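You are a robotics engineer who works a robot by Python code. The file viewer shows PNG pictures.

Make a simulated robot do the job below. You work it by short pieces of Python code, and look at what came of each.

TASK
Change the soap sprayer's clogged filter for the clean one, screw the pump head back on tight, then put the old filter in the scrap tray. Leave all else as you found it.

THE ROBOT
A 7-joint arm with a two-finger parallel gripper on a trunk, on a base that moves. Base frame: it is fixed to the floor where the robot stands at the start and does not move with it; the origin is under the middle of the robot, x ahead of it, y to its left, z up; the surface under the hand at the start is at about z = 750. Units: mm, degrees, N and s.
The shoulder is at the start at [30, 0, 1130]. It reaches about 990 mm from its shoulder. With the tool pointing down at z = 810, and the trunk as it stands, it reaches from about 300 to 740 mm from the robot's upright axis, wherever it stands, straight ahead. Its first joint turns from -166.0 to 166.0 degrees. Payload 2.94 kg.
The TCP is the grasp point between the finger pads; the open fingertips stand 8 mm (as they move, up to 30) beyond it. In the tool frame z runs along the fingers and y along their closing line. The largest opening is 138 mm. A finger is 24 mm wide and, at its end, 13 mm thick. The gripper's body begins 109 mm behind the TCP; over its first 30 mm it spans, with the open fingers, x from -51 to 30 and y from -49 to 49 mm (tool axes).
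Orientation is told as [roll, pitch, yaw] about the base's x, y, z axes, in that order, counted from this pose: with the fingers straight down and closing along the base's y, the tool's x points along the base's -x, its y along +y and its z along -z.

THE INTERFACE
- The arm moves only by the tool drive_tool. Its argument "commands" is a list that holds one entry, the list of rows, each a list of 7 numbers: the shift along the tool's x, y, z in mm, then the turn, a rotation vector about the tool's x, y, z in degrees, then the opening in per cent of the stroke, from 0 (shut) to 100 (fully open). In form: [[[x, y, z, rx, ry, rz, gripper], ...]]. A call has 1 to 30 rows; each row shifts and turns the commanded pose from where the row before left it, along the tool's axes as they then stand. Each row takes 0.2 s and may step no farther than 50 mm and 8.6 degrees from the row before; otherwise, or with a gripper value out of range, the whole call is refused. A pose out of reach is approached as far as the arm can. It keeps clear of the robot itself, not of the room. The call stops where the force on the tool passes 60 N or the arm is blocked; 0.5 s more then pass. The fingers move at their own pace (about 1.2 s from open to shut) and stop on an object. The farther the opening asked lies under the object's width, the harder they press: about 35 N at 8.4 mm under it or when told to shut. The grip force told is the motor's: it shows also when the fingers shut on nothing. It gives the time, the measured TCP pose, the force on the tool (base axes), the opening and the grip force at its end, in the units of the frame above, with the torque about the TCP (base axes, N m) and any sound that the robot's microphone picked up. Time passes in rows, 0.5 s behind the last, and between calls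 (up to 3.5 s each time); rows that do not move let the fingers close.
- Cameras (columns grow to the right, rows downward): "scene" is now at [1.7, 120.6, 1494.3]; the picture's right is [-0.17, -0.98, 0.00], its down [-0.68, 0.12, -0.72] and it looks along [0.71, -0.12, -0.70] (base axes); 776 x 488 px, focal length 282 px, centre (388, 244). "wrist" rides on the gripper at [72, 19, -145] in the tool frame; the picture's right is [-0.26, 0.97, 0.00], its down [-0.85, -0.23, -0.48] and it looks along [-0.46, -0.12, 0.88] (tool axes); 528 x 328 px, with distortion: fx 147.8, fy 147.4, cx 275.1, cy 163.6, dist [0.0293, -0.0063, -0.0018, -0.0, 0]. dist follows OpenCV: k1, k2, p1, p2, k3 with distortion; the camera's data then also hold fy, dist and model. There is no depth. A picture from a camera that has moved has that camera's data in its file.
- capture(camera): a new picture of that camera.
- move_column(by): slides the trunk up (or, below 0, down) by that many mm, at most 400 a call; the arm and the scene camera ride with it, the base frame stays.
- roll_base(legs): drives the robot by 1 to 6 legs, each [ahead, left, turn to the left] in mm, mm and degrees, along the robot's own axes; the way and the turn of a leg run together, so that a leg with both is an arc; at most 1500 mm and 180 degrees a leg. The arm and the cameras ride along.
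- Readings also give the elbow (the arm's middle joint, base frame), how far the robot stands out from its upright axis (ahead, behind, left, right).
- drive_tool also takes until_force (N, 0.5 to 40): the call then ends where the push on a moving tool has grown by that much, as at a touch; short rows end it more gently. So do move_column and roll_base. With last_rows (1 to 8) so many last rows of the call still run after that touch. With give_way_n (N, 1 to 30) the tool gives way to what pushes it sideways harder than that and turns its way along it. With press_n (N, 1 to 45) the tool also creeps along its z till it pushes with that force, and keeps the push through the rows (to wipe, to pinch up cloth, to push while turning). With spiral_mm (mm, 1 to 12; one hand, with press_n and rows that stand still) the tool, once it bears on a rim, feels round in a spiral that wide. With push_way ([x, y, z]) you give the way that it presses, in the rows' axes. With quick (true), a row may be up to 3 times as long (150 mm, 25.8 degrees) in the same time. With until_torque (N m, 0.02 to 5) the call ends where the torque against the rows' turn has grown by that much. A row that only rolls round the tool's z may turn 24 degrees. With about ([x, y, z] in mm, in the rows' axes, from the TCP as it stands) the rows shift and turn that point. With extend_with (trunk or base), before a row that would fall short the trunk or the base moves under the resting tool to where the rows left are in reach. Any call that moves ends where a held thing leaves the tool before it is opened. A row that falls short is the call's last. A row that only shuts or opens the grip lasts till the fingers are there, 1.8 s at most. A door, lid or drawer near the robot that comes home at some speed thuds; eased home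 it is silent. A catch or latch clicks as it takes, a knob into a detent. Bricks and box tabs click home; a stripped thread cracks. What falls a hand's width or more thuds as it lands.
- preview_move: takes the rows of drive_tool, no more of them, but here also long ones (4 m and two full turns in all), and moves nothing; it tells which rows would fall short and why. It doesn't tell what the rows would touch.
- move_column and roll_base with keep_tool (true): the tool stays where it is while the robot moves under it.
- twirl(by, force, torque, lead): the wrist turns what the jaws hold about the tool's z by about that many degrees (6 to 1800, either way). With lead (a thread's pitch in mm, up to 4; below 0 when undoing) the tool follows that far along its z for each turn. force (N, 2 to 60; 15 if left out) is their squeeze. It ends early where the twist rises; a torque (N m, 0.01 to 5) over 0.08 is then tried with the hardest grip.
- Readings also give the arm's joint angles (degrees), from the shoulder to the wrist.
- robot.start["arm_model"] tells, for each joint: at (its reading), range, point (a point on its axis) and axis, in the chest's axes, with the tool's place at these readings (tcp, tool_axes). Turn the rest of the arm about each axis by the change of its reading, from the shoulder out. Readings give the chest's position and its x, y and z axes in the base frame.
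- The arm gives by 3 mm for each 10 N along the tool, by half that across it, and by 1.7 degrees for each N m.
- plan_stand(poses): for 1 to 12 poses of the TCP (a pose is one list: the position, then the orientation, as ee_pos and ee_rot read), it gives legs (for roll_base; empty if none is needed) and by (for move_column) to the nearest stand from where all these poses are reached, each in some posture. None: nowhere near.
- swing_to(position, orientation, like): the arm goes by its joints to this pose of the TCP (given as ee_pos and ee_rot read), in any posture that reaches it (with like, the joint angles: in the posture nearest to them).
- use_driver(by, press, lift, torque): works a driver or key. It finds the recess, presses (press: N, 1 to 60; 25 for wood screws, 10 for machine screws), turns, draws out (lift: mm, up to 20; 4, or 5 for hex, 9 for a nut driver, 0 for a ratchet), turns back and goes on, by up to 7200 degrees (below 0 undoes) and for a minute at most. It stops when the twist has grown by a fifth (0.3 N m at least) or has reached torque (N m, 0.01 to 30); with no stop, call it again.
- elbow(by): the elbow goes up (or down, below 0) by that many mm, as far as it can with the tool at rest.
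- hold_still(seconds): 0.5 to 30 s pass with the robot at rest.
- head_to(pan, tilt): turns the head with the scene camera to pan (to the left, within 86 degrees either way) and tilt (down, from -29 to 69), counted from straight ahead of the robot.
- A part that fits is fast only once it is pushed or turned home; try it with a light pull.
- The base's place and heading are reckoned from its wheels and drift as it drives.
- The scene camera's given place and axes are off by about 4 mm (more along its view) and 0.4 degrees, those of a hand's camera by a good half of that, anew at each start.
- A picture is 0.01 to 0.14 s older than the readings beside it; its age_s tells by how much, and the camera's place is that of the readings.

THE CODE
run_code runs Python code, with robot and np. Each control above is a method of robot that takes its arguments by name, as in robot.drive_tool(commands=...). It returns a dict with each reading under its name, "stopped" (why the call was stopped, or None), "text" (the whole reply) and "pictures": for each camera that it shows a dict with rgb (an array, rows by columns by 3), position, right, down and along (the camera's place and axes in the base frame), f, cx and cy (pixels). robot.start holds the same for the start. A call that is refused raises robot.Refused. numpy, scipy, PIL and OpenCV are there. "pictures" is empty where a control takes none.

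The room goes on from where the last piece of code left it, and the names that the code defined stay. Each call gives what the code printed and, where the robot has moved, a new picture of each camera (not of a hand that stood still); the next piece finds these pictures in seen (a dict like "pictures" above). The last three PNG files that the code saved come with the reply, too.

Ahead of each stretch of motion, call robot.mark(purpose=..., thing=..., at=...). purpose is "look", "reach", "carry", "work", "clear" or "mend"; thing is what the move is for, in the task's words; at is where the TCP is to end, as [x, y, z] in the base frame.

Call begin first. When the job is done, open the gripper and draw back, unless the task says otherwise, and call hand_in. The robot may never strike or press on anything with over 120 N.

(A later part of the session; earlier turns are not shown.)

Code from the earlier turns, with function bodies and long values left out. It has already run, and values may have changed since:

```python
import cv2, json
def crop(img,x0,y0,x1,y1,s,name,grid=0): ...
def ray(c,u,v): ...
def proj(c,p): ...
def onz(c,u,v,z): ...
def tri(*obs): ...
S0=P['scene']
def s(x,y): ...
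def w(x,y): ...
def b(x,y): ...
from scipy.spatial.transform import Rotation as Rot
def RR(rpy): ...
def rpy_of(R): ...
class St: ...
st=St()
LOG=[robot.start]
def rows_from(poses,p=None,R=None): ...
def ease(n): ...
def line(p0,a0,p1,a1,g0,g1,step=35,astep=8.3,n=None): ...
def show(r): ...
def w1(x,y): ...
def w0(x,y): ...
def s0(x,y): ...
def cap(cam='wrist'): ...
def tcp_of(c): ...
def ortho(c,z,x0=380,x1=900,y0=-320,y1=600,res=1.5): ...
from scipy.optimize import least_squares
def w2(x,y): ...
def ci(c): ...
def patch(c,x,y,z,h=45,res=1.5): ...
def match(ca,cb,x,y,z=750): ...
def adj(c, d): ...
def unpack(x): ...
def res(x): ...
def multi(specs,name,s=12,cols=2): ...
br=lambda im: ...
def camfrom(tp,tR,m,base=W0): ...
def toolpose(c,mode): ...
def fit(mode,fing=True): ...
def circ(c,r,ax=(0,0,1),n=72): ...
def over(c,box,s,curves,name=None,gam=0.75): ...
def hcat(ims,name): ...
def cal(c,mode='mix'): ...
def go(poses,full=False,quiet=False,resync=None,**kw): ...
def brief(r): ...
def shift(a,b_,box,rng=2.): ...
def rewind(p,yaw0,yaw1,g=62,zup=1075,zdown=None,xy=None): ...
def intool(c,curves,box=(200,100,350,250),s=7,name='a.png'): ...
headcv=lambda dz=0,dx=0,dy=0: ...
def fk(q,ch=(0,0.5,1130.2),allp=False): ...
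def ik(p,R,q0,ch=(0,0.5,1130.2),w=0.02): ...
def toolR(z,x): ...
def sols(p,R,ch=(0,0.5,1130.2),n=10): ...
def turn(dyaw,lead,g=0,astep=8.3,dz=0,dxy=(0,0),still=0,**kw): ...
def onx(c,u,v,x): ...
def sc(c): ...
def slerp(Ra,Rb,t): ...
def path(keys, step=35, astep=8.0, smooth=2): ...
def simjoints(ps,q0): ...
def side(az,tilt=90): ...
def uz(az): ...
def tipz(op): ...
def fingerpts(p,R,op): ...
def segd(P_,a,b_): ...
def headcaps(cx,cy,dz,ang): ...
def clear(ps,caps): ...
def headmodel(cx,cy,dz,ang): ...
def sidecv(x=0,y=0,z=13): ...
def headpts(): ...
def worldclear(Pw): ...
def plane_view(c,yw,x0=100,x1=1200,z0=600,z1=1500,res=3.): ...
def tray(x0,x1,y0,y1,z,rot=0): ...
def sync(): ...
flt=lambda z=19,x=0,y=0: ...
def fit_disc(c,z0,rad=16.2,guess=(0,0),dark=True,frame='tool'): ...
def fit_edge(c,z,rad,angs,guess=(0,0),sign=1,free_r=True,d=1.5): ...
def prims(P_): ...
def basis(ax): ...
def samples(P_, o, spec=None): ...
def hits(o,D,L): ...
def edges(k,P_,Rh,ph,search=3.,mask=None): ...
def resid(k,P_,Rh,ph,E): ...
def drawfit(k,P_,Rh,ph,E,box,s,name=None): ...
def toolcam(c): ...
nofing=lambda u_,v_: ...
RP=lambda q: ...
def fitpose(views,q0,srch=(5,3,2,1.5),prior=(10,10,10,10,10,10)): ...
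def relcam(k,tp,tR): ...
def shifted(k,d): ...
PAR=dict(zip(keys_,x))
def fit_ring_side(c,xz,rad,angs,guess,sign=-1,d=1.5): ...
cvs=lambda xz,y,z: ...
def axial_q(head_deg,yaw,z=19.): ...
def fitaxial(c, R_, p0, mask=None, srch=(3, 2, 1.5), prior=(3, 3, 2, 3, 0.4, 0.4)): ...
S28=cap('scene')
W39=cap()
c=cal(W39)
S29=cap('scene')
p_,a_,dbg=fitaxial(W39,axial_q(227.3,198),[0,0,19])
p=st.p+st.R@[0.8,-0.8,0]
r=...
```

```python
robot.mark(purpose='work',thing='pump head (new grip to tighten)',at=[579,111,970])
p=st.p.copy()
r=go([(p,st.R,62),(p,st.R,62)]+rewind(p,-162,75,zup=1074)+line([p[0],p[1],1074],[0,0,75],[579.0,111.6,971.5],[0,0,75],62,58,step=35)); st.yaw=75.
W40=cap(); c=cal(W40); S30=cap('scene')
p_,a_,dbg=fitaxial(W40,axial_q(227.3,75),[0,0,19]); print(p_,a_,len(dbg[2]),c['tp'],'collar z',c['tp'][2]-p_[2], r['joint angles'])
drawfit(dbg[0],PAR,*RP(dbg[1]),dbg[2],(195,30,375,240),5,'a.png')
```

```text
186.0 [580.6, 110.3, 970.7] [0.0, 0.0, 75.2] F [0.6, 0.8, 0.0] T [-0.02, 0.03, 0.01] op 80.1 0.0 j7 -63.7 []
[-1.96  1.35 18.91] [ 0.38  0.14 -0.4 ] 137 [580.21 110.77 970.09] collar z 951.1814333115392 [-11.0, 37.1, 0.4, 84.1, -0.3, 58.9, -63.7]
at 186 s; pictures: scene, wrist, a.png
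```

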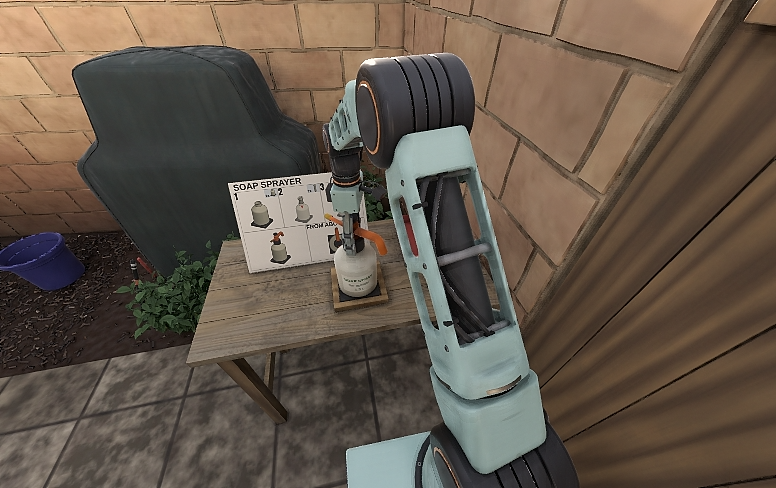

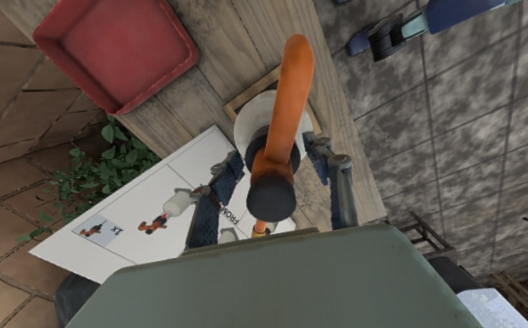

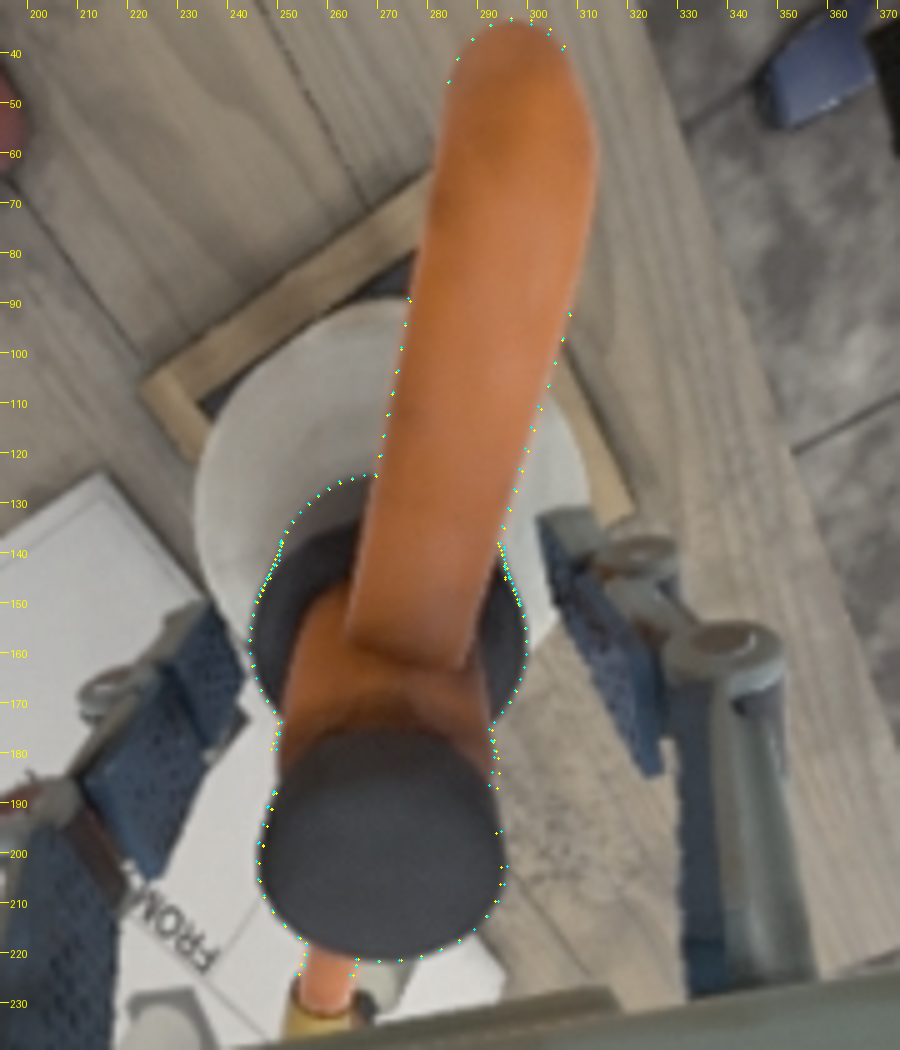

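```python
robot.mark(purpose='work',thing='pump head (tighten)',at=[579,111,968])
p=st.p+st.R@[-1.7,1.2,0]
r=go([(p,st.R,50),(p,st.R,46),(p,st.R,0),(p,st.R,0),(p,st.R,0)])
pb=st.p.copy(); yb=st.yaw
r=turn(-208,4,astep=7.0,dz=-0.4,until_torque=0.2,full=True,resync=False)
if r['stopped']:
    st.yaw=r['ee_rot'][2]; st.R=RR([0,0,st.yaw]); st.p=pb+[0,0,4*(st.yaw-yb)/360-0.3]
print(st.yaw,'head heading',(227.3+st.yaw-75)%360)
```

```text
187.5 [579.8, 113.0, 969.1] [-0.1, 0.0, 75.2] F [1.5, 0.3, 2.8] T [0.04, 0.07, -0.01] op 61.6 34.0 j7 -63.3 ['mean force: [0.96, -0.05, 0.81]']
time_s: 192.9
ee_pos: [579.3, 111.9, 969.3]
ee_rot: [0.0, 0.1, -87.1]
ft_force: [1.3, -0.3, 0.3]
wrist_torque: [-0.08, 0.08, -0.21]
opening: 61.6
grip_force: 34.1
joint angles: [-34.9, 41.9, -35.8, 84.5, 26.2, 62.2, 80.8]
elbow: [256.3, 131.9, 1378.8]
joints allow a turn about the tool's z of: [110.0, -310.0]
trunk travel left (down, up): [-348.0, 105.0]
robot x, y, heading: [1.5, 1.2, -0.1]
stands out: [632.0, 283.0, 283.0, 283.0]
chest position: [-0.5, -0.2, 1128.2]
chest axes: [[1.0, 0.0, -0.0001], [0.0, 1.0, 0.0], [0.0001, 0.0, 1.0]]
head pan, tilt: [-10.0, 44.0]
stopped in row 25: the torque grew by the amount asked; the commanded pose is now the measured one
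-87.1 head heading 65.20000000000002
at 193 s; pictures: scene, wrist
```

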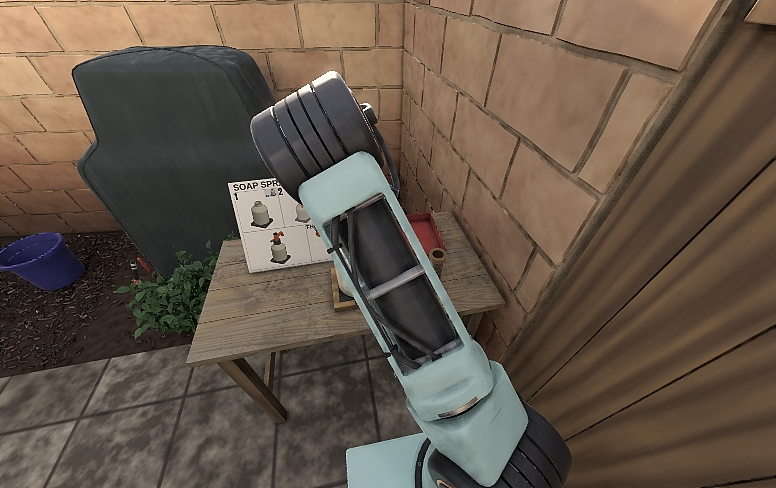

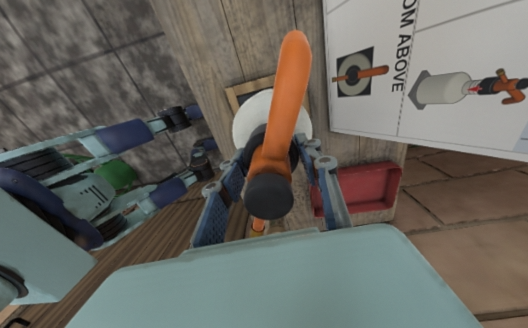

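```python
st.p=np.array([579.3,111.9,969.3])
TQ=[]
for k_ in range(12):
    r=turn(-4,4,astep=2.1)
    TQ.append(((227.3+r['ee_rot'][2]-75)%360,r['wrist_torque'][2]))
    if r['stopped'] or r['wrist_torque'][2]>0.6 or 'crack' in r['text']: break
print(TQ)
```

```text
193.6 [578.9, 112.3, 969.3] [-0.1, 0.1, -90.1] F [-1.5, -2.0, -0.2] T [-0.08, -0.01, 0.33] op 61.6 34.7 j7 83.5 []
194.3 [579.2, 111.9, 969.3] [-0.1, 0.0, -94.0] F [-1.1, -1.8, 0.2] T [0.01, -0.05, 0.37] op 61.6 34.2 j7 87.0 []
195.1 [579.4, 111.7, 969.2] [0.0, 0.0, -97.9] F [0.3, -2.0, 0.0] T [-0.01, -0.02, 0.53] op 61.6 34.3 j7 90.5 []
195.7 [579.3, 111.7, 969.2] [0.0, -0.1, -101.7] F [1.7, -2.2, 0.0] T [0.0, -0.03, 0.63] op 61.6 34.4 j7 93.8 []
[(62.20000000000002, 0.33), (58.30000000000001, 0.37), (54.400000000000006, 0.53), (50.60000000000001, 0.63)]
at 196 s; pictures: scene, wrist
```

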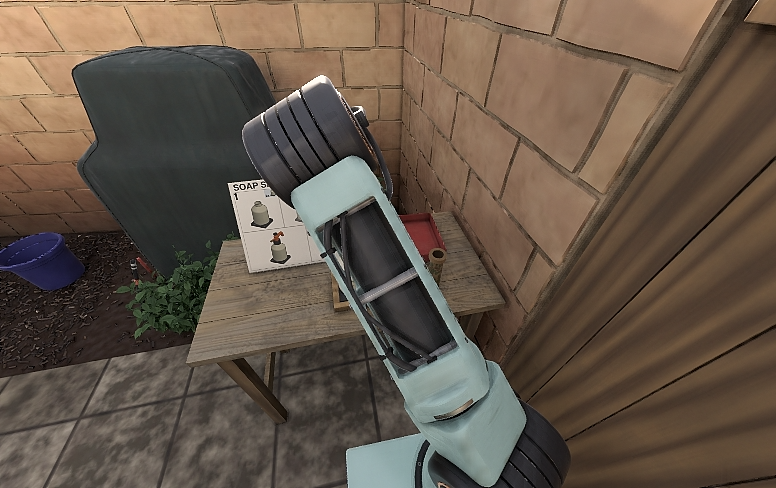

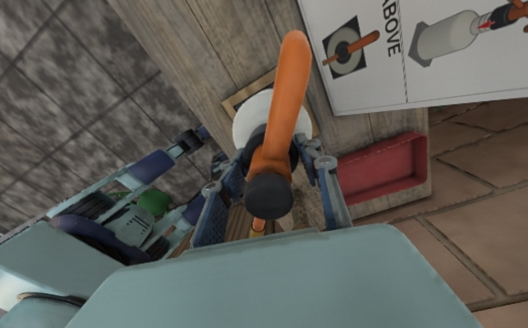

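```python
for k_ in range(5):
    r=turn(-2,4,astep=1.1)
    TQ.append((round((227.3+r['ee_rot'][2]-75)%360,1),r['wrist_torque'][2]))
    if r['stopped'] or r['wrist_torque'][2]>0.8 or 'crack' in r['text']: break
print(TQ); print(r['text'])
W41=cap(); c=cal(W41)
p_,a_,dbg=fitaxial(W41,axial_q(227.3,75),[0,0,19]); print(p_,a_,'collar z',c['tp'][2]-p_[2])
```

```text
196.3 [579.3, 111.7, 969.2] [-0.1, 0.0, -103.8] F [0.3, -2.3, 0.4] T [-0.04, 0.01, 0.66] op 61.6 34.6 j7 95.7 []
196.9 [579.2, 111.8, 969.1] [0.0, 0.0, -105.5] F [1.7, -2.8, 1.9] T [0.03, 0.02, 0.61] op 61.6 33.8 j7 97.3 []
197.6 [579.2, 111.8, 969.1] [0.0, -0.1, -106.9] F [-0.3, -2.6, 1.6] T [-0.09, 0.01, 0.8] op 61.6 33.8 j7 98.6 []
198.2 [579.3, 112.2, 969.1] [-0.2, -0.1, -108.0] F [-1.4, -1.2, 0.4] T [-0.08, 0.01, 1.37] op 61.6 34.2 j7 99.6 []
[(62.20000000000002, 0.33), (58.30000000000001, 0.37), (54.400000000000006, 0.53), (50.60000000000001, 0.63), (48.5, 0.66), (46.8, 0.61), (45.4, 0.8), (44.3, 1.37)]
time_s: 198.2
ee_pos: [579.3, 112.2, 969.1]
ee_rot: [-0.2, -0.1, -108.0]
ft_force: [-1.4, -1.2, 0.4]
wrist_torque: [-0.08, 0.01, 1.37]
opening: 61.6
grip_force: 34.2
joint angles: [-37.2, 43.3, -39.9, 84.3, 29.4, 63.3, 99.6]
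elbow: [253.2, 142.1, 1373.6]
joints allow a turn about the tool's z of: [80.0, -330.0]
trunk travel left (down, up): [-348.0, 105.0]
robot x, y, heading: [1.5, 1.2, -0.1]
stands out: [642.0, 283.0, 283.0, 283.0]
chest position: [-0.8, -0.2, 1128.3]
chest axes: [[1.0, 0.0002, 0.0002], [-0.0002, 1.0, 0.0], [-0.0002, 0.0, 1.0]]
head pan, tilt: [-10.0, 44.0]
[ 0.41  0.05 18.11] [1.4  0.25 0.67] collar z 950.4377787694377
at 198 s; pictures: scene, wrist
```

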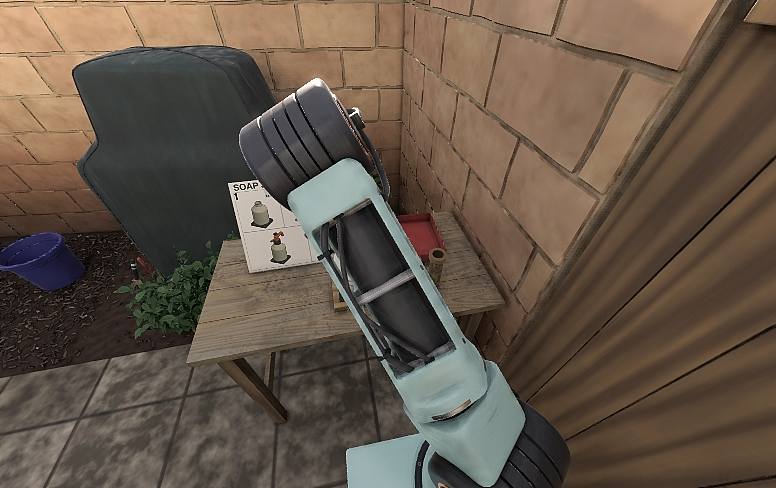

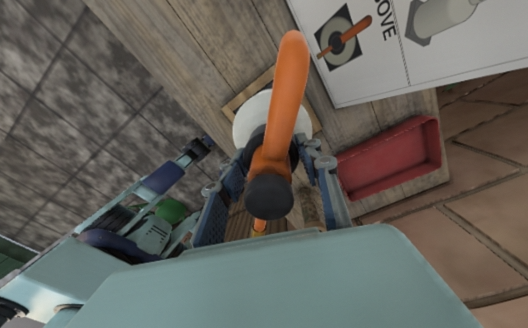

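```python
OF=np.array([535.9,-126.0]); ZG=838.; ZA=18.
def slant(az,tilt,camup):
    z=np.array([np.cos(np.radians(az))*np.sin(np.radians(tilt)),np.sin(np.radians(az))*np.sin(np.radians(tilt)),-np.cos(np.radians(tilt))])
    return toolR(z,[0,0,1 if camup else -1])
def plan(az1,az2,sgn,camup=False,al=45.):
    R1=slant(az1,al,camup); P1=np.array([*OF,ZG])-R1[:,2]*ZA
    R2=slant(az2,90-al-2.7,not camup); G2=np.array([742,-137,775.2]); P2=G2-R2[:,2]*ZA
    R0_=RR([0,0,st.yaw+2]); p=st.p
    k1=[(p,R0_,62),([p[0],p[1],1080],R0_,62),([555,-10,1085],slerp(R0_,R1,0.5),58),(P1+[5,0,150],R1,56),(P1,R1,54)]
    rel=Rot.from_matrix((R1@Rot.from_euler('z',180,degrees=True).as_matrix()).T@R2).as_rotvec()
    mid=lambda t:R1@Rot.from_euler('z',sgn*180*t,degrees=True).as_matrix()@Rot.from_rotvec(rel*t).as_matrix()
    Pa=P1+[0,0,70]; Pb=P2+[0,0,95]
    k2=[(P1,R1,0),(P1+[0,0,45],R1,0)]+[(Pa+(Pb-Pa)*t+[0,0,15*np.sin(np.pi*t)],mid(t),0) for t in (0.15,0.35,0.55,0.78,1.0)]+[(P2+[0,0,14],R2,0)]
    return k1,k2,R1,P1,R2,P2
for az1,az2,sgn,cu in [(0,0,1,False),(-15,-8,1,False),(-40,-15,1,False),(-40,-15,-1,False),(25,10,1,False),(25,10,-1,False)]:
    k1,k2,R1,P1,R2,P2=plan(az1,az2,sgn,cu)
    ps=path(k1,step=40,astep=8.3,smooth=1.6)+path(k2,step=40,astep=8.3,smooth=1.4)
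    J=simjoints(ps,st.last['joint angles']); Q=np.array([j[0] for j in J])
    print(az1,az2,sgn,len(ps),'err',round(max(j[1] for j in J),1),'max step',np.abs(np.diff(Q,axis=0)).max(0).round(0),'min|j6|',np.abs(Q[:,5]).min().round(0),'elbow y min',round(min(fk(q,allp=True)[2][3][1] for q in Q)))
    print('   ',Q[len(path(k1,step=40,astep=8.3,smooth=1.6))-1].round(0),Q[-1].round(0))
    print('   ',robot.preview_move(commands=[rows_from(k1[1:]+k2[1:])])['text'])
```

```text
0 0 1 50 err 0.1 max step [37.  7. 34.  5. 18.  8. 16.] min|j6| 0.0 elbow y min -219
    [ 34.  40.  12. 135. -20. -37.  -7.] [ 43.  69.  41.  90.  50. -17.  89.]
    every row is in reach
-15 -8 1 48 err 0.0 max step [ 5.  8.  3.  6.  6. 11.  6.] min|j6| 3.0 elbow y min -124
    [-25.  49. -41. 136. -19. -45.  42.] [ 24.  60.  17.  91.  25. -14. 141.]
    every row is in reach
-40 -15 1 43 err 0.0 max step [ 6.  7.  8.  7.  6. 13.  5.] min|j6| 0.0 elbow y min -93
    [-49.  61. -54. 130. -14. -21.  79.] [ 18.  59.  12.  91.  37. -16. 140.]
    every row is in reach
-40 -15 -1 47 err 0.0 max step [ 3.  7.  5.  7.  6. 13.  6.] min|j6| 4.0 elbow y min 111
    [-49.  61. -54. 130. -14. -21.  79.] [-37. 112. -93.  91. -40. -61. -45.]
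    every row is in reach
25 10 1 53 err 0.0 max step [11.  6.  8.  5. 21.  7. 32.] min|j6| 16.0 elbow y min -117
    [  21.   43.  -14.  124.  109.   47. -157.] [ 20.  60.   3.  87. 107.  18.  49.]
    every row is in reach
25 10 -1 51 err 0.1 max step [16.  6. 20.  5. 21. 11. 32.] min|j6| 1.0 elbow y min -210
    [  21.   43.  -14.  124.  109.   47. -157.] [  36.   64.   27.   87.  -49.   -4. -172.]
    every row is in reach
at 198 s; pictures: scene, wrist
```

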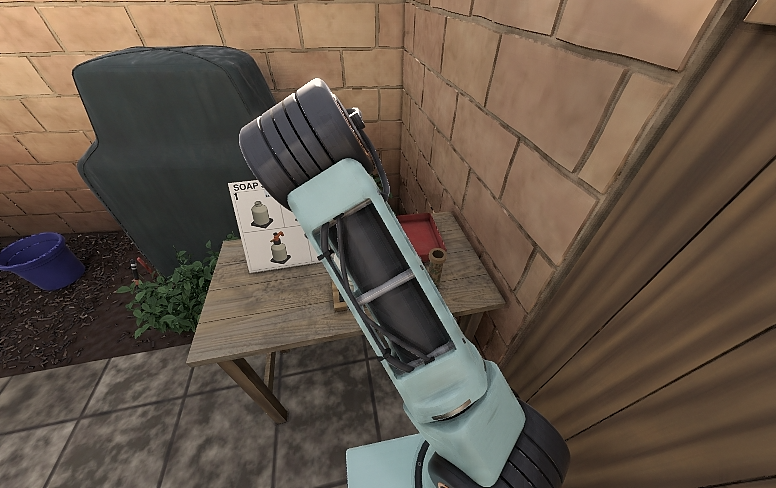

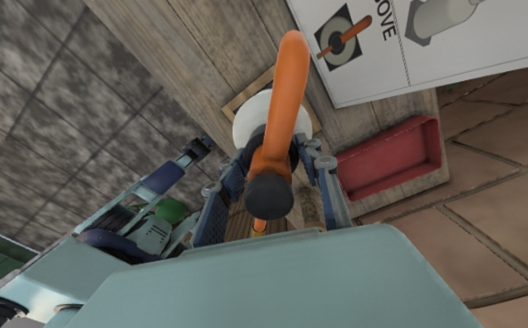

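```python
k1,k2,R1,P1,R2,P2=plan(-25,-10,1)
k1[-1]=(P1+[0,0,0],R1,54)
ps=path(k1,step=40,astep=8.3,smooth=1.6)
def bodypts(p,R):
    L=[[x,y,z] for x in(-51,0,40) for y in(-68,0,68) for z in(-115,-150,-190)]+[[72+a,19+b_,-145+c_] for a in(-20,22) for b_ in(-20,20) for c_ in(-20,20)]
    L+=[[55*np.cos(t),55*np.sin(t),z] for t in np.arange(0,6.3,.8) for z in(-220,-272)]
    return np.array(L)@R.T+p
caps=headcaps(578.6,111.8,1,46)
print(len(ps),clear(ps,caps)); print([round(float(min((segd(bodypts(p,R),a,b_)-r_).min() for a,b_,r_ in caps))) for p,R,g in ps])
def oldclear(p,R,op):
    # dense finger surface against flange and body of the standing filter
    t=tipz(op); L=[]
    for sy in(-1,1):
        for z in np.arange(t,-65,-4):
            for x in(-13,-6,0,6,13): L.append([x,sy*op/2,z])
    L+=[[x,y,-109] for x in range(-51,31,9) for y in range(-49,50,14)]
    Pw=np.array(L)@R.T+p; rr=np.linalg.norm(Pw[:,:2]-OF,axis=1)
    dfl=np.hypot(np.maximum(rr-25.7,0),np.maximum(np.maximum(Pw[:,2]-900,886-Pw[:,2]),0)); db=np.hypot(np.maximum(rr-19,0),np.maximum(Pw[:,2]-900,0))
    return round(dfl.min()),round(db.min())
print([oldclear(p,R,g*1.38) for p,R,g in ps[-8:]],oldclear(P1,R1,38))
print(robot.preview_move(commands=[rows_from([(st.p,RR([0,0,st.yaw+2]),0)]+ps)])['text'])
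```

```text
20 [10.0, 21.0, 21.0, 28.0, 32.0, 38.0, 34.0, 45.0, 64.0, 83.0, 86.0, 83.0, 76.0, 69.0, 73.0, 78.0, 90.0, 98.0, 103.0, 103.0]
[52, 86, 124, 148, 150, 147, 145, 143, 136, 127, 119, 105, 93, 83, 82, 79, 74, 78, 75, 76]
[(101, 102), (89, 89), (74, 75), (47, 49), (13, 19), (11, 18), (14, 18), (19, 18)] (7, 0)
every row is in reach
at 198 s; pictures: scene, wrist
```

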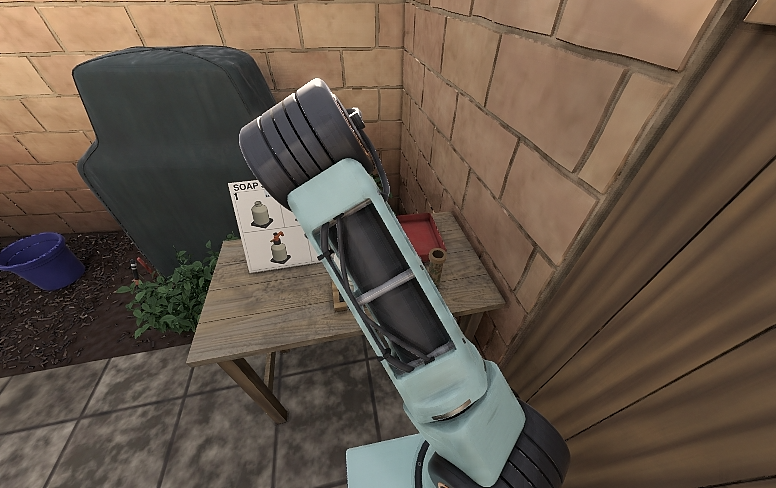

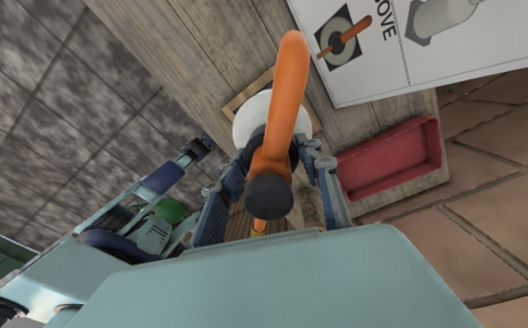

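```python
robot.mark(purpose='clear',thing='pump head',at=[579,112,1080])
Rr=RR([0,0,st.yaw+2])
r=go([(st.p,Rr,0),(st.p,Rr,0),(st.p,Rr,50),(st.p,Rr,62)])
robot.mark(purpose='reach',thing='old filter',at=list(P1))
k1[-2]=(P1+[5,0,160],R1,58); k1[-1]=(P1+[0,0,95],R1,56)
r=go(path(k1,step=40,astep=8.3,smooth=1.6),full=True)
W42=cap(); S31=cap('scene'); c=cal(W42); print(c['tp'],st.p,Rot.from_matrix(st.R.T@c['tR']).as_rotvec(degrees=True))
ofc=lambda xy:[circ([*xy,900],25.5,n=40),circ([*xy,900],16.2,n=30),circ([*xy,886],25.5,n=40),circ([*xy,749.5],19,n=30)]
over(c,(225,20,325,170),6,ofc(OF),'a.png')
```

```text
199.5 [579.9, 111.4, 968.6] [0.0, -0.1, -108.8] F [0.2, 0.1, 0.5] T [0.01, 0.02, -0.01] op 85.7 0.1 j7 100.3 ['mean force: [-0.3, 0.21, 0.37]']
time_s: 203.9
ee_pos: [528.0, -124.0, 947.8]
ee_rot: [-0.3, -44.9, -24.5]
ft_force: [-0.2, -0.6, -0.6]
wrist_torque: [0.0, 0.02, 0.01]
opening: 77.6
grip_force: 0.3
joint angles: [-43.5, 35.5, -57.9, 136.8, -26.8, -23.7, 56.2]
elbow: [212.7, 133.5, 1407.1]
joints allow a turn about the tool's z of: [280.0, -310.0]
trunk travel left (down, up): [-348.0, 105.0]
robot x, y, heading: [1.5, 1.2, -0.1]
stands out: [573.0, 283.0, 283.0, 283.0]
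chest position: [-0.6, -0.2, 1128.3]
chest axes: [[1.0, 0.0, 0.0], [0.0, 1.0, 0.0], [0.0, 0.0, 1.0]]
head pan, tilt: [-10.0, 44.0]
[ 528.11 -124.13  947.86] [ 524.36 -120.62  945.73] [-0.18  0.04 -0.46]
at 204 s; pictures: scene, wrist, a.png
```

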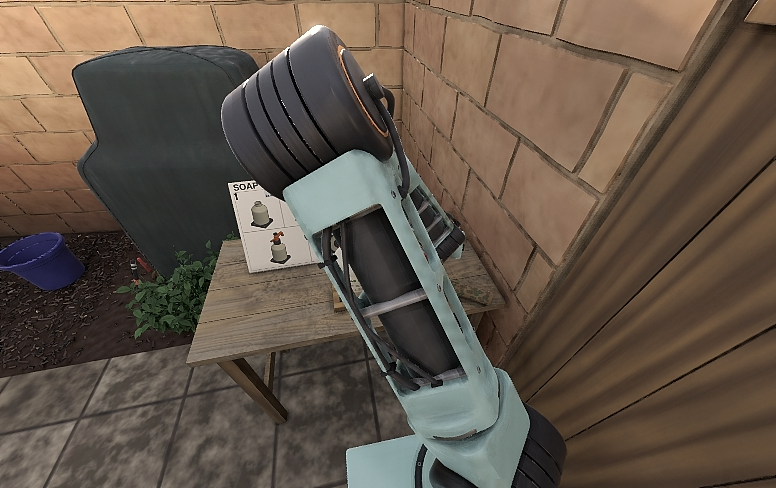

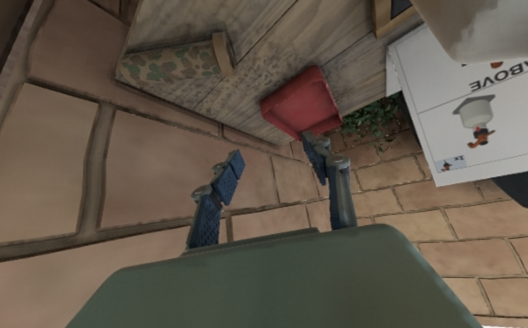

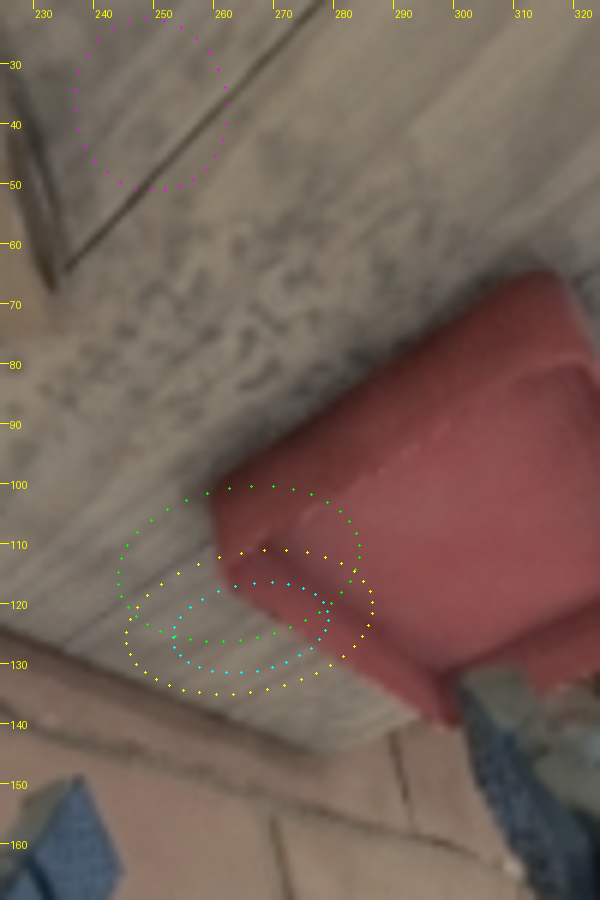

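```python
crop(br(W42['rgb']),90,0,350,160,5,'a.png',10)
print(LOG[-2]['text']); 
for n,p,z in [('flange',(222,54),775),('bottom',(121,67),768.5)]: print(n,onz(c,*p,z).round(1))
hcat([over(cal(W41),(270,170,350,240),7,ofc(OF)),over(cal(W39),(340,110,440,190),7,ofc(OF))],'b.png')
crop(S31['rgb'],380,190,520,330,7,'c.png',10)
```

```text
time_s: 199.5
ee_pos: [579.9, 111.4, 968.6]
ee_rot: [0.0, -0.1, -108.8]
ft_force: [0.2, 0.1, 0.5]
mean force: [-0.3, 0.21, 0.37]
wrist_torque: [0.01, 0.02, -0.01]
opening: 85.7
grip_force: 0.1
joint angles: [-37.2, 43.4, -40.0, 84.2, 29.6, 63.3, 100.3]
elbow: [252.7, 143.6, 1372.4]
joints allow a turn about the tool's z of: [90.0, -330.0]
trunk travel left (down, up): [-348.0, 105.0]
robot x, y, heading: [1.5, 1.2, -0.1]
stands out: [644.0, 283.0, 283.0, 283.0]
chest position: [-0.6, -0.2, 1128.3]
chest axes: [[1.0, 0.0, 0.0], [0.0, 1.0, 0.0], [0.0, 0.0, 1.0]]
head pan, tilt: [-10.0, 44.0]
flange [ 509.8 -161.4  775. ]
bottom [ 431.4 -282.7  768.5]
at 204 s; pictures: a.png, b.png, c.png
```

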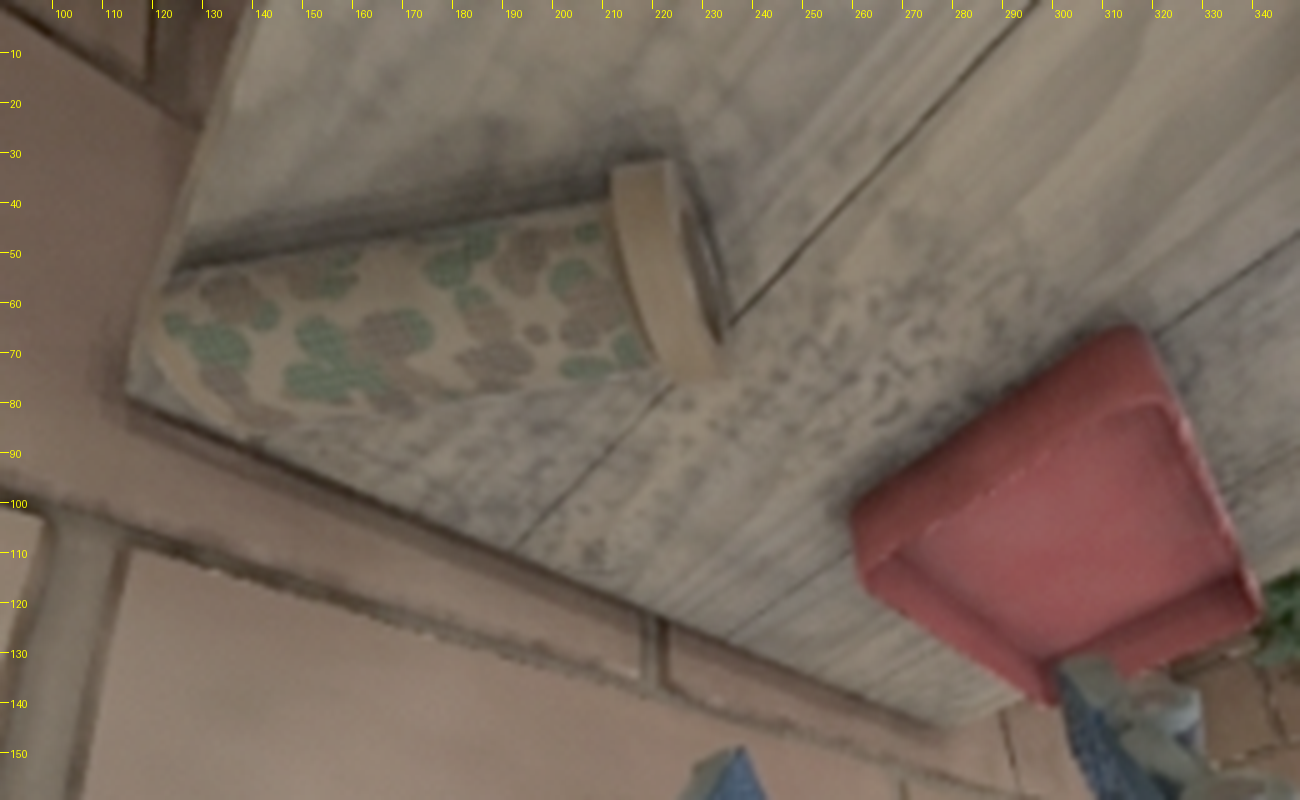

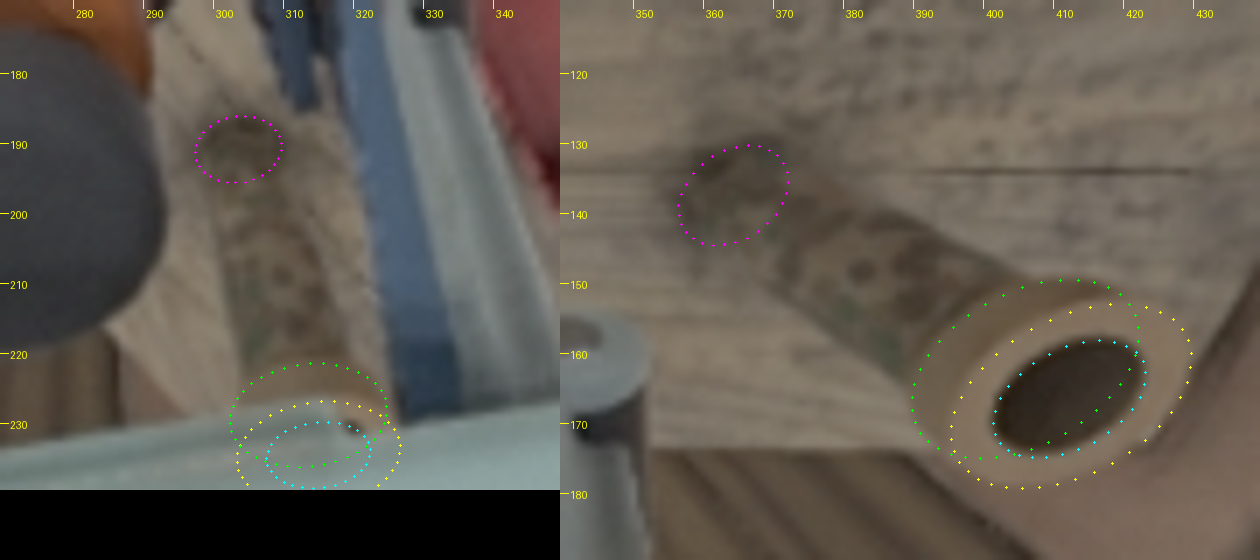

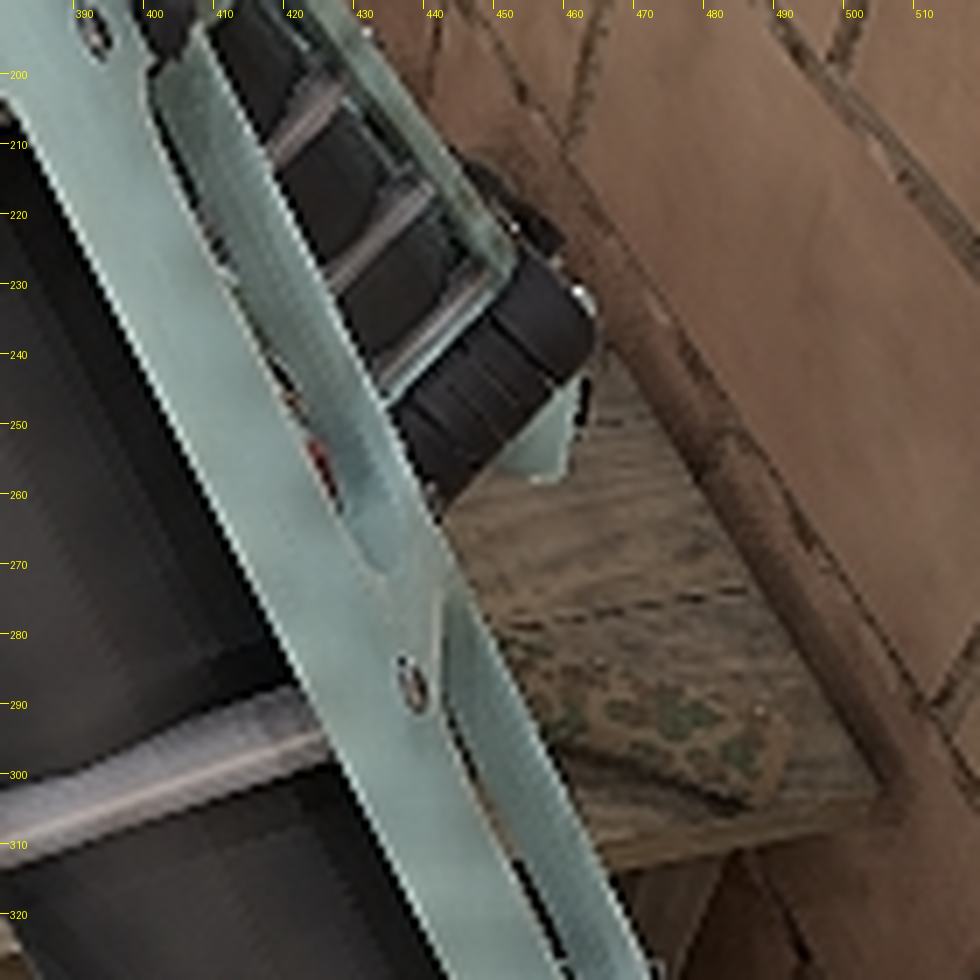

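```python
ps_done=path(k1,step=40,astep=8.3,smooth=1.6)
print(len(ps_done),'lowest commanded gripper point',round(min(np.vstack([fingerpts(p,R,g*1.38),bodypts(p,R)])[:,2].min() for p,R,g in ps_done)))
W43=cap(); S32=cap('scene')
print('filter still',shift(W42,W43,(130,40,235,85)),'table left',shift(S0,S32,(185,335,240,372)),'table corner',shift(S0,S32,(492,290,512,312)),'card',shift(S0,S32,(240,235,300,275)))
c=cal(W43)
def lying(x):
    # x: flange-top centre x,y, azimuth toward the flange
    d=uz(x[2]); sl=np.arcsin((25.7-19)/136.); ax=d*np.cos(sl)+np.array([0,0,np.sin(sl)])
    top=np.array([x[0],x[1],749.5+25.7*np.cos(sl)+14*np.sin(sl)]); return top,ax
def lyingcv(x):
    top,ax=lying(x); return [circ(top,25.7,ax,40),circ(top-ax*14,25.7,ax,40),circ(top-ax*150,19,ax,30),circ(top,16.2,ax,24)]
def edge_fit_lying(k,x0,srch=(4,2,1.5)):
    global prims
    sav=prims
    x=np.array(x0,float)
    lab=cv2.cvtColor(k['rgb'],cv2.COLOR_RGB2LAB).astype(float)
    return x
xL=np.array([513.5,-155.5,57.])
hcat([over(c,(105,20,250,100),6,lyingcv(xL)),over(sc(S32),(440,270,510,320),7,lyingcv(xL))],'a.png')
tv=[tray(643,868,-211,-63,786),tray(643,868,-211,-63,750)]
over(c,(245,55,355,150),8,tv,'b.png')
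```

```text
18 lowest commanded gripper point 918
filter still (array([ 0., -0.]), np.float64(0.997920569787077)) table left (array([-0.26, -0.29]), np.float64(0.9838775180534136)) table corner (array([-3.63, -2.78]), np.float64(0.3180606748994484)) card (array([-0.13, -0.31]), np.float64(0.9847558939834669))
at 204 s; pictures: a.png, b.png
```

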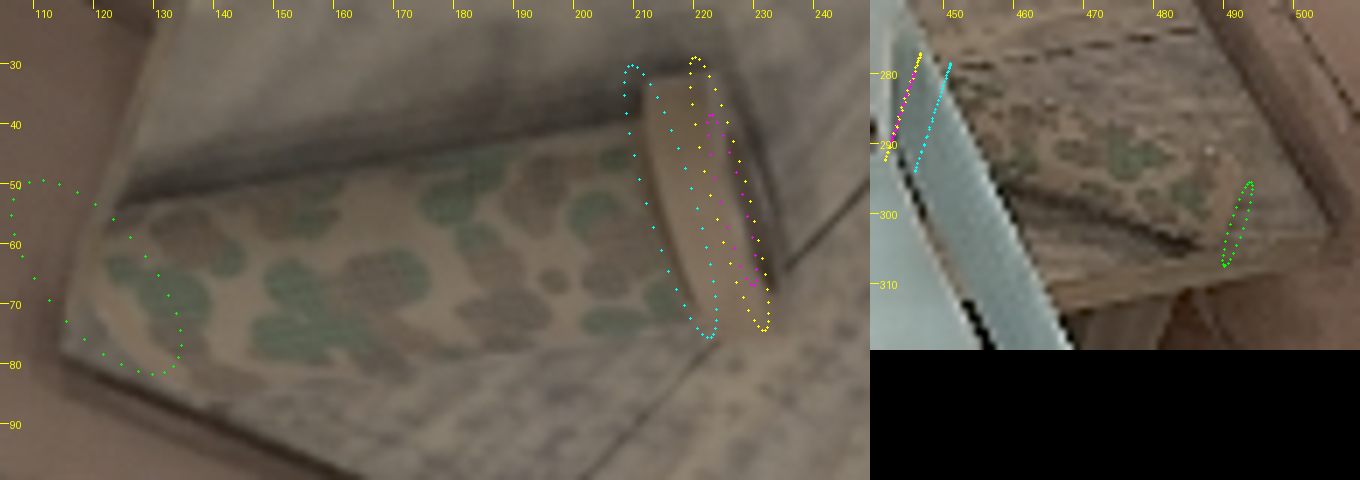

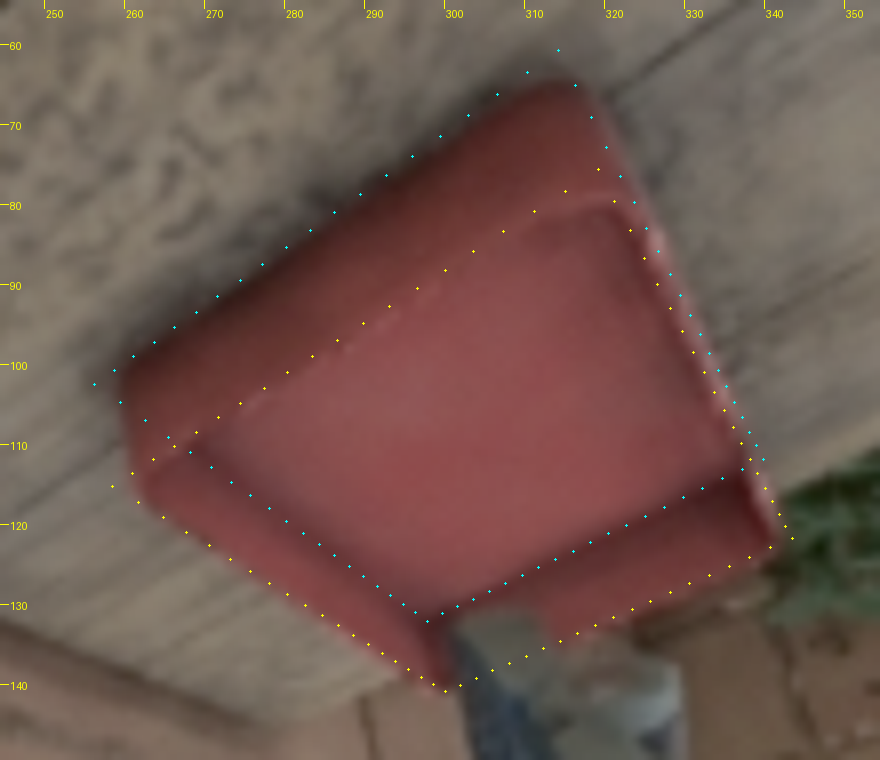

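```python
def raydist_line(k,uv,a,ax):
    o,d=ray(k,*uv); n=np.cross(d,ax); n/=np.linalg.norm(n); return abs((o-a)@n)
def curve_d(k,uv,cv): return np.min(np.linalg.norm(proj(k,cv)-uv,axis=1))
def fL(x):
    top,ax=lying(x); r_=[]
    for uv in [(128,54.3),(170,46.5),(208,40),(145,85.3),(180,80),(217,74.3)]: r_.append(raydist_line(c,uv,top,ax)-19)
    for uv in [(223.5,33),(234.5,75)]: r_.append(curve_d(c,uv,circ(top,25.7,ax,400))*1.5)
    for uv in [(211.7,35),(213.5,52),(220,71)]: r_.append(curve_d(c,uv,circ(top-ax*14,25.7,ax,400))*1.5)
    for uv in [(119,66),(124,74.5),(132,82.5)]: r_.append(curve_d(c,uv,circ(top-ax*150,19,ax,400))*1.0)
    return np.array(r_)
o=least_squares(fL,[517,-154,59.],diff_step=1e-3); xL=o.x; print(xL,o.fun.round(1))
hcat([over(c,(105,20,250,100),6,lyingcv(xL)),over(sc(S32),(440,270,510,320),7,lyingcv(xL))],'a.png')
top,ax=lying(xL); G=top-ax*70; print(top,G,top-ax*150)
TI=15.; ZA=16.
def grip_for(G,ax):
    # tool leans toward the flange, camera on the flange side
    h=np.array([ax[0],ax[1],0]);h/=np.linalg.norm(h); z=-h*np.sin(np.radians(TI))+np.array([0,0,-np.cos(np.radians(TI))])
    R=toolR(z,h); return G-z*ZA,R
Pg,Rg=grip_for(G,ax); print(Pg,rpy_of(Rg))
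ax2=Rot.from_euler('z',172-xL[2],degrees=True).as_matrix()@ax
G2=np.array([742,-135,G[2]+2.5]); P2,R2=grip_for(G2,ax2); print(P2,rpy_of(R2))
kA=[(st.p,st.R,56),([505,-165,930],slerp(st.R,Rg,0.6),54),(Pg-Rg[:,2]*95,Rg,52),(Pg-Rg[:,2]*55,Rg,52)]
kB=[(Pg,Rg,0),(Pg+[8,10,70],Rg,0),([600,-150,900],slerp(Rg,R2,0.5),0),(P2+[-15,0,85],R2,0),(P2+[0,0,14],R2,0)]
ps=path(kA,step=40,astep=8.3,smooth=1.6)+[(Pg,Rg,50)]+path(kB,step=40,astep=8.3,smooth=1.4)
J=simjoints(ps,st.last['joint angles']); Q=np.array([j[0] for j in J])
for i in range(0,len(ps),2): print(ps[i][0].round(0),Q[i].round(0),fk(Q[i],allp=True)[2][3].round(0),'min y of hand',round(np.vstack([fingerpts(*ps[i][:2],72),bodypts(*ps[i][:2])])[:,1].min()),'min z',round(fingerpts(*ps[i][:2],72)[:,2].min()))
print(robot.preview_move(commands=[rows_from(kA[1:]+kB)])['text'])
```

```text
[ 517.34 -154.16   59.77] [ 0.8  1.1  0.7 -0.5  0.3  1.1  1.6  0.5  0.5  0.9  1.6  1.7  1.9  1.6]
[ 517.34 -154.16  775.86] [ 482.15 -214.57  772.41] [ 441.92 -283.61  768.47]
[ 484.23 -210.99  787.86] [   0.    -15.   -120.23]
[ 737.9  -134.42  790.36] [  0. -15.  -8.]
[ 524. -123.  945.] [-44.  36. -57. 137. -25. -22.  58.] [ 213.  138. 1410.] min y of hand -183 min z 916
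[ 519. -134.  941.] [-43.  35. -54. 132. -19.  -9.  65.] [ 212.  130. 1415.] min y of hand -188 min z 909
[ 513. -146.  937.] [-38.  34. -49. 126. -13.   5.  71.] [ 218.  115. 1417.] min y of hand -193 min z 902
[ 508. -158.  932.] [-33.  35. -45. 120.  -5.  17.  76.] [ 232.  101. 1413.] min y of hand -195 min z 897
[ 504. -169.  921.] [-26.  38. -42. 112.   2.  28.  81.] [ 255.   86. 1400.] min y of hand -192 min z 887
[ 500. -179.  901.] [-20.  42. -40. 105.  10.  38.  86.] [ 284.   68. 1379.] min y of hand -212 min z 868
[ 496. -190.  876.] [-13.  47. -38.  99.  17.  45.  91.] [ 310.   45. 1355.] min y of hand -238 min z 846
[ 491. -199.  841.] [-10.  51. -36.  98.  19.  43.  91.] [ 326.   35. 1335.] min y of hand -250 min z 811
[ 486. -209.  802.] [ -8.  55. -34.  98.  20.  38.  89.] [ 341.   23. 1313.] min y of hand -260 min z 772
[ 500. -198.  860.] [-11.  49. -36.  98.  17.  44.  88.] [ 319.   35. 1346.] min y of hand -245 min z 830
[ 531. -183.  873.] [-11.  47. -33.  96.  13.  42.  78.] [ 312.   36. 1354.] min y of hand -214 min z 843
[ 562. -168.  885.] [-10.  46. -29.  94.   9.  40.  67.] [ 307.   31. 1361.] min y of hand -195 min z 855
[ 593. -153.  897.] [ -7.  44. -24.  91.   6.  39.  54.] [ 304.   21. 1366.] min y of hand -197 min z 867
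[ 628. -147.  894.] [ -2.  46. -17.  87.   4.  37.  40.] [ 311.    2. 1358.] min y of hand -204 min z 865
[ 663. -142.  887.] [  3.  49. -10.  81.   2.  37.  24.] [ 322.  -23. 1342.] min y of hand -209 min z 858
[ 699. -137.  880.] [ 9. 53. -3. 72.  0. 40.  8.] [ 335.  -50. 1319.] min y of hand -208 min z 851
[ 728. -134.  852.] [12. 60.  2. 63. -1. 42. -3.] [ 353.  -68. 1279.] min y of hand -204 min z 822
[ 738. -134.  804.] [12. 67.  2. 58. -1. 40. -3.] [ 367.  -69. 1240.] min y of hand -204 min z 775
every row is in reach
at 204 s; pictures: scene, wrist, a.png
```

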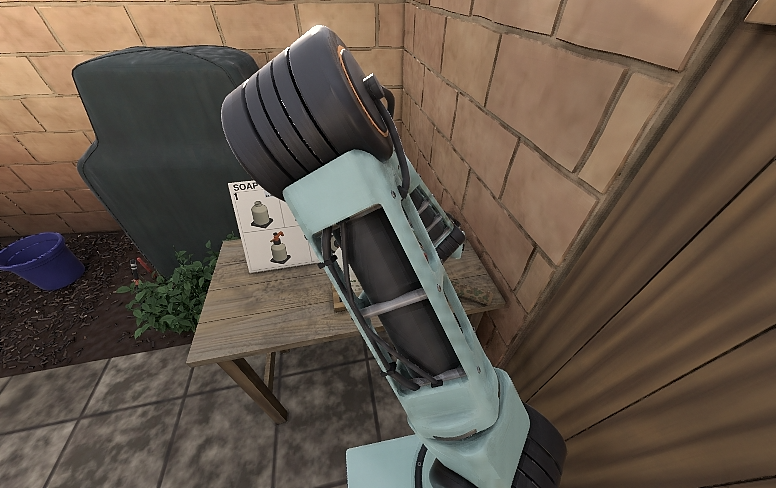

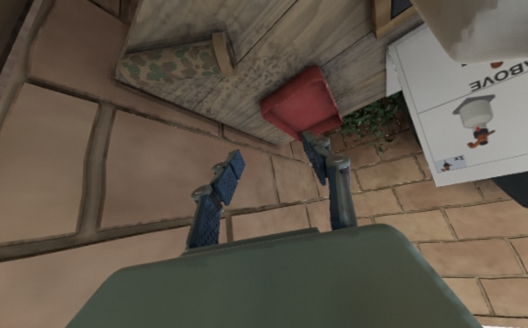

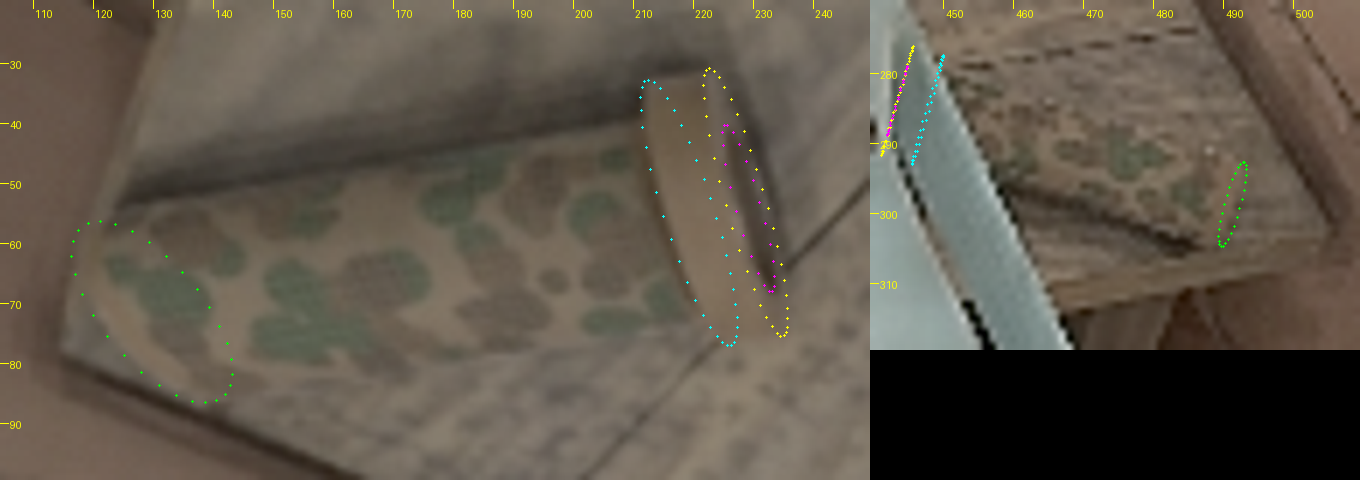

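```python
robot.mark(purpose='mend',thing='old filter (found lying; grip it where it lies)',at=list(Pg))
st.p=st.p+[2.5,-2.5,1.0]
kA[0]=(st.p,st.R,56)
psA=path(kA,step=40,astep=8.3,smooth=1.6); psB=path(kB,step=40,astep=8.3,smooth=1.4)
print(min(round(float(min((segd(bodypts(p,R),a,b_)-r_).min() for a,b_,r_ in caps))) for p,R,g in psA+psB))
r=go(psA,full=True)
W44=cap(); c=cal(W44); print(c['tp'],st.p)
over(c,(215,50,335,230),6,lyingcv(xL),'a.png')
```

```text
50
time_s: 207.6
ee_pos: [489.9, -195.6, 840.0]
ee_rot: [0.0, -15.0, -119.9]
ft_force: [0.2, 0.4, 0.2]
wrist_torque: [0.02, 0.01, 0.01]
opening: 72.1
grip_force: 0.1
joint angles: [-9.9, 50.1, -34.5, 98.9, 17.2, 41.9, 91.7]
elbow: [322.6, 33.4, 1335.6]
joints allow a turn about the tool's z of: [110.0, -320.0]
trunk travel left (down, up): [-348.0, 105.0]
robot x, y, heading: [1.5, 1.2, -0.1]
stands out: [586.0, 283.0, 283.0, 283.0]
chest position: [-0.6, -0.3, 1128.2]
chest axes: [[1.0, 0.0, 0.0], [0.0, 1.0, 0.0001], [0.0, -0.0001, 1.0]]
head pan, tilt: [-10.0, 44.0]
[ 489.44 -196.04  839.94] [ 491.4  -198.69  840.99]
at 208 s; pictures: scene, wrist, a.png
```

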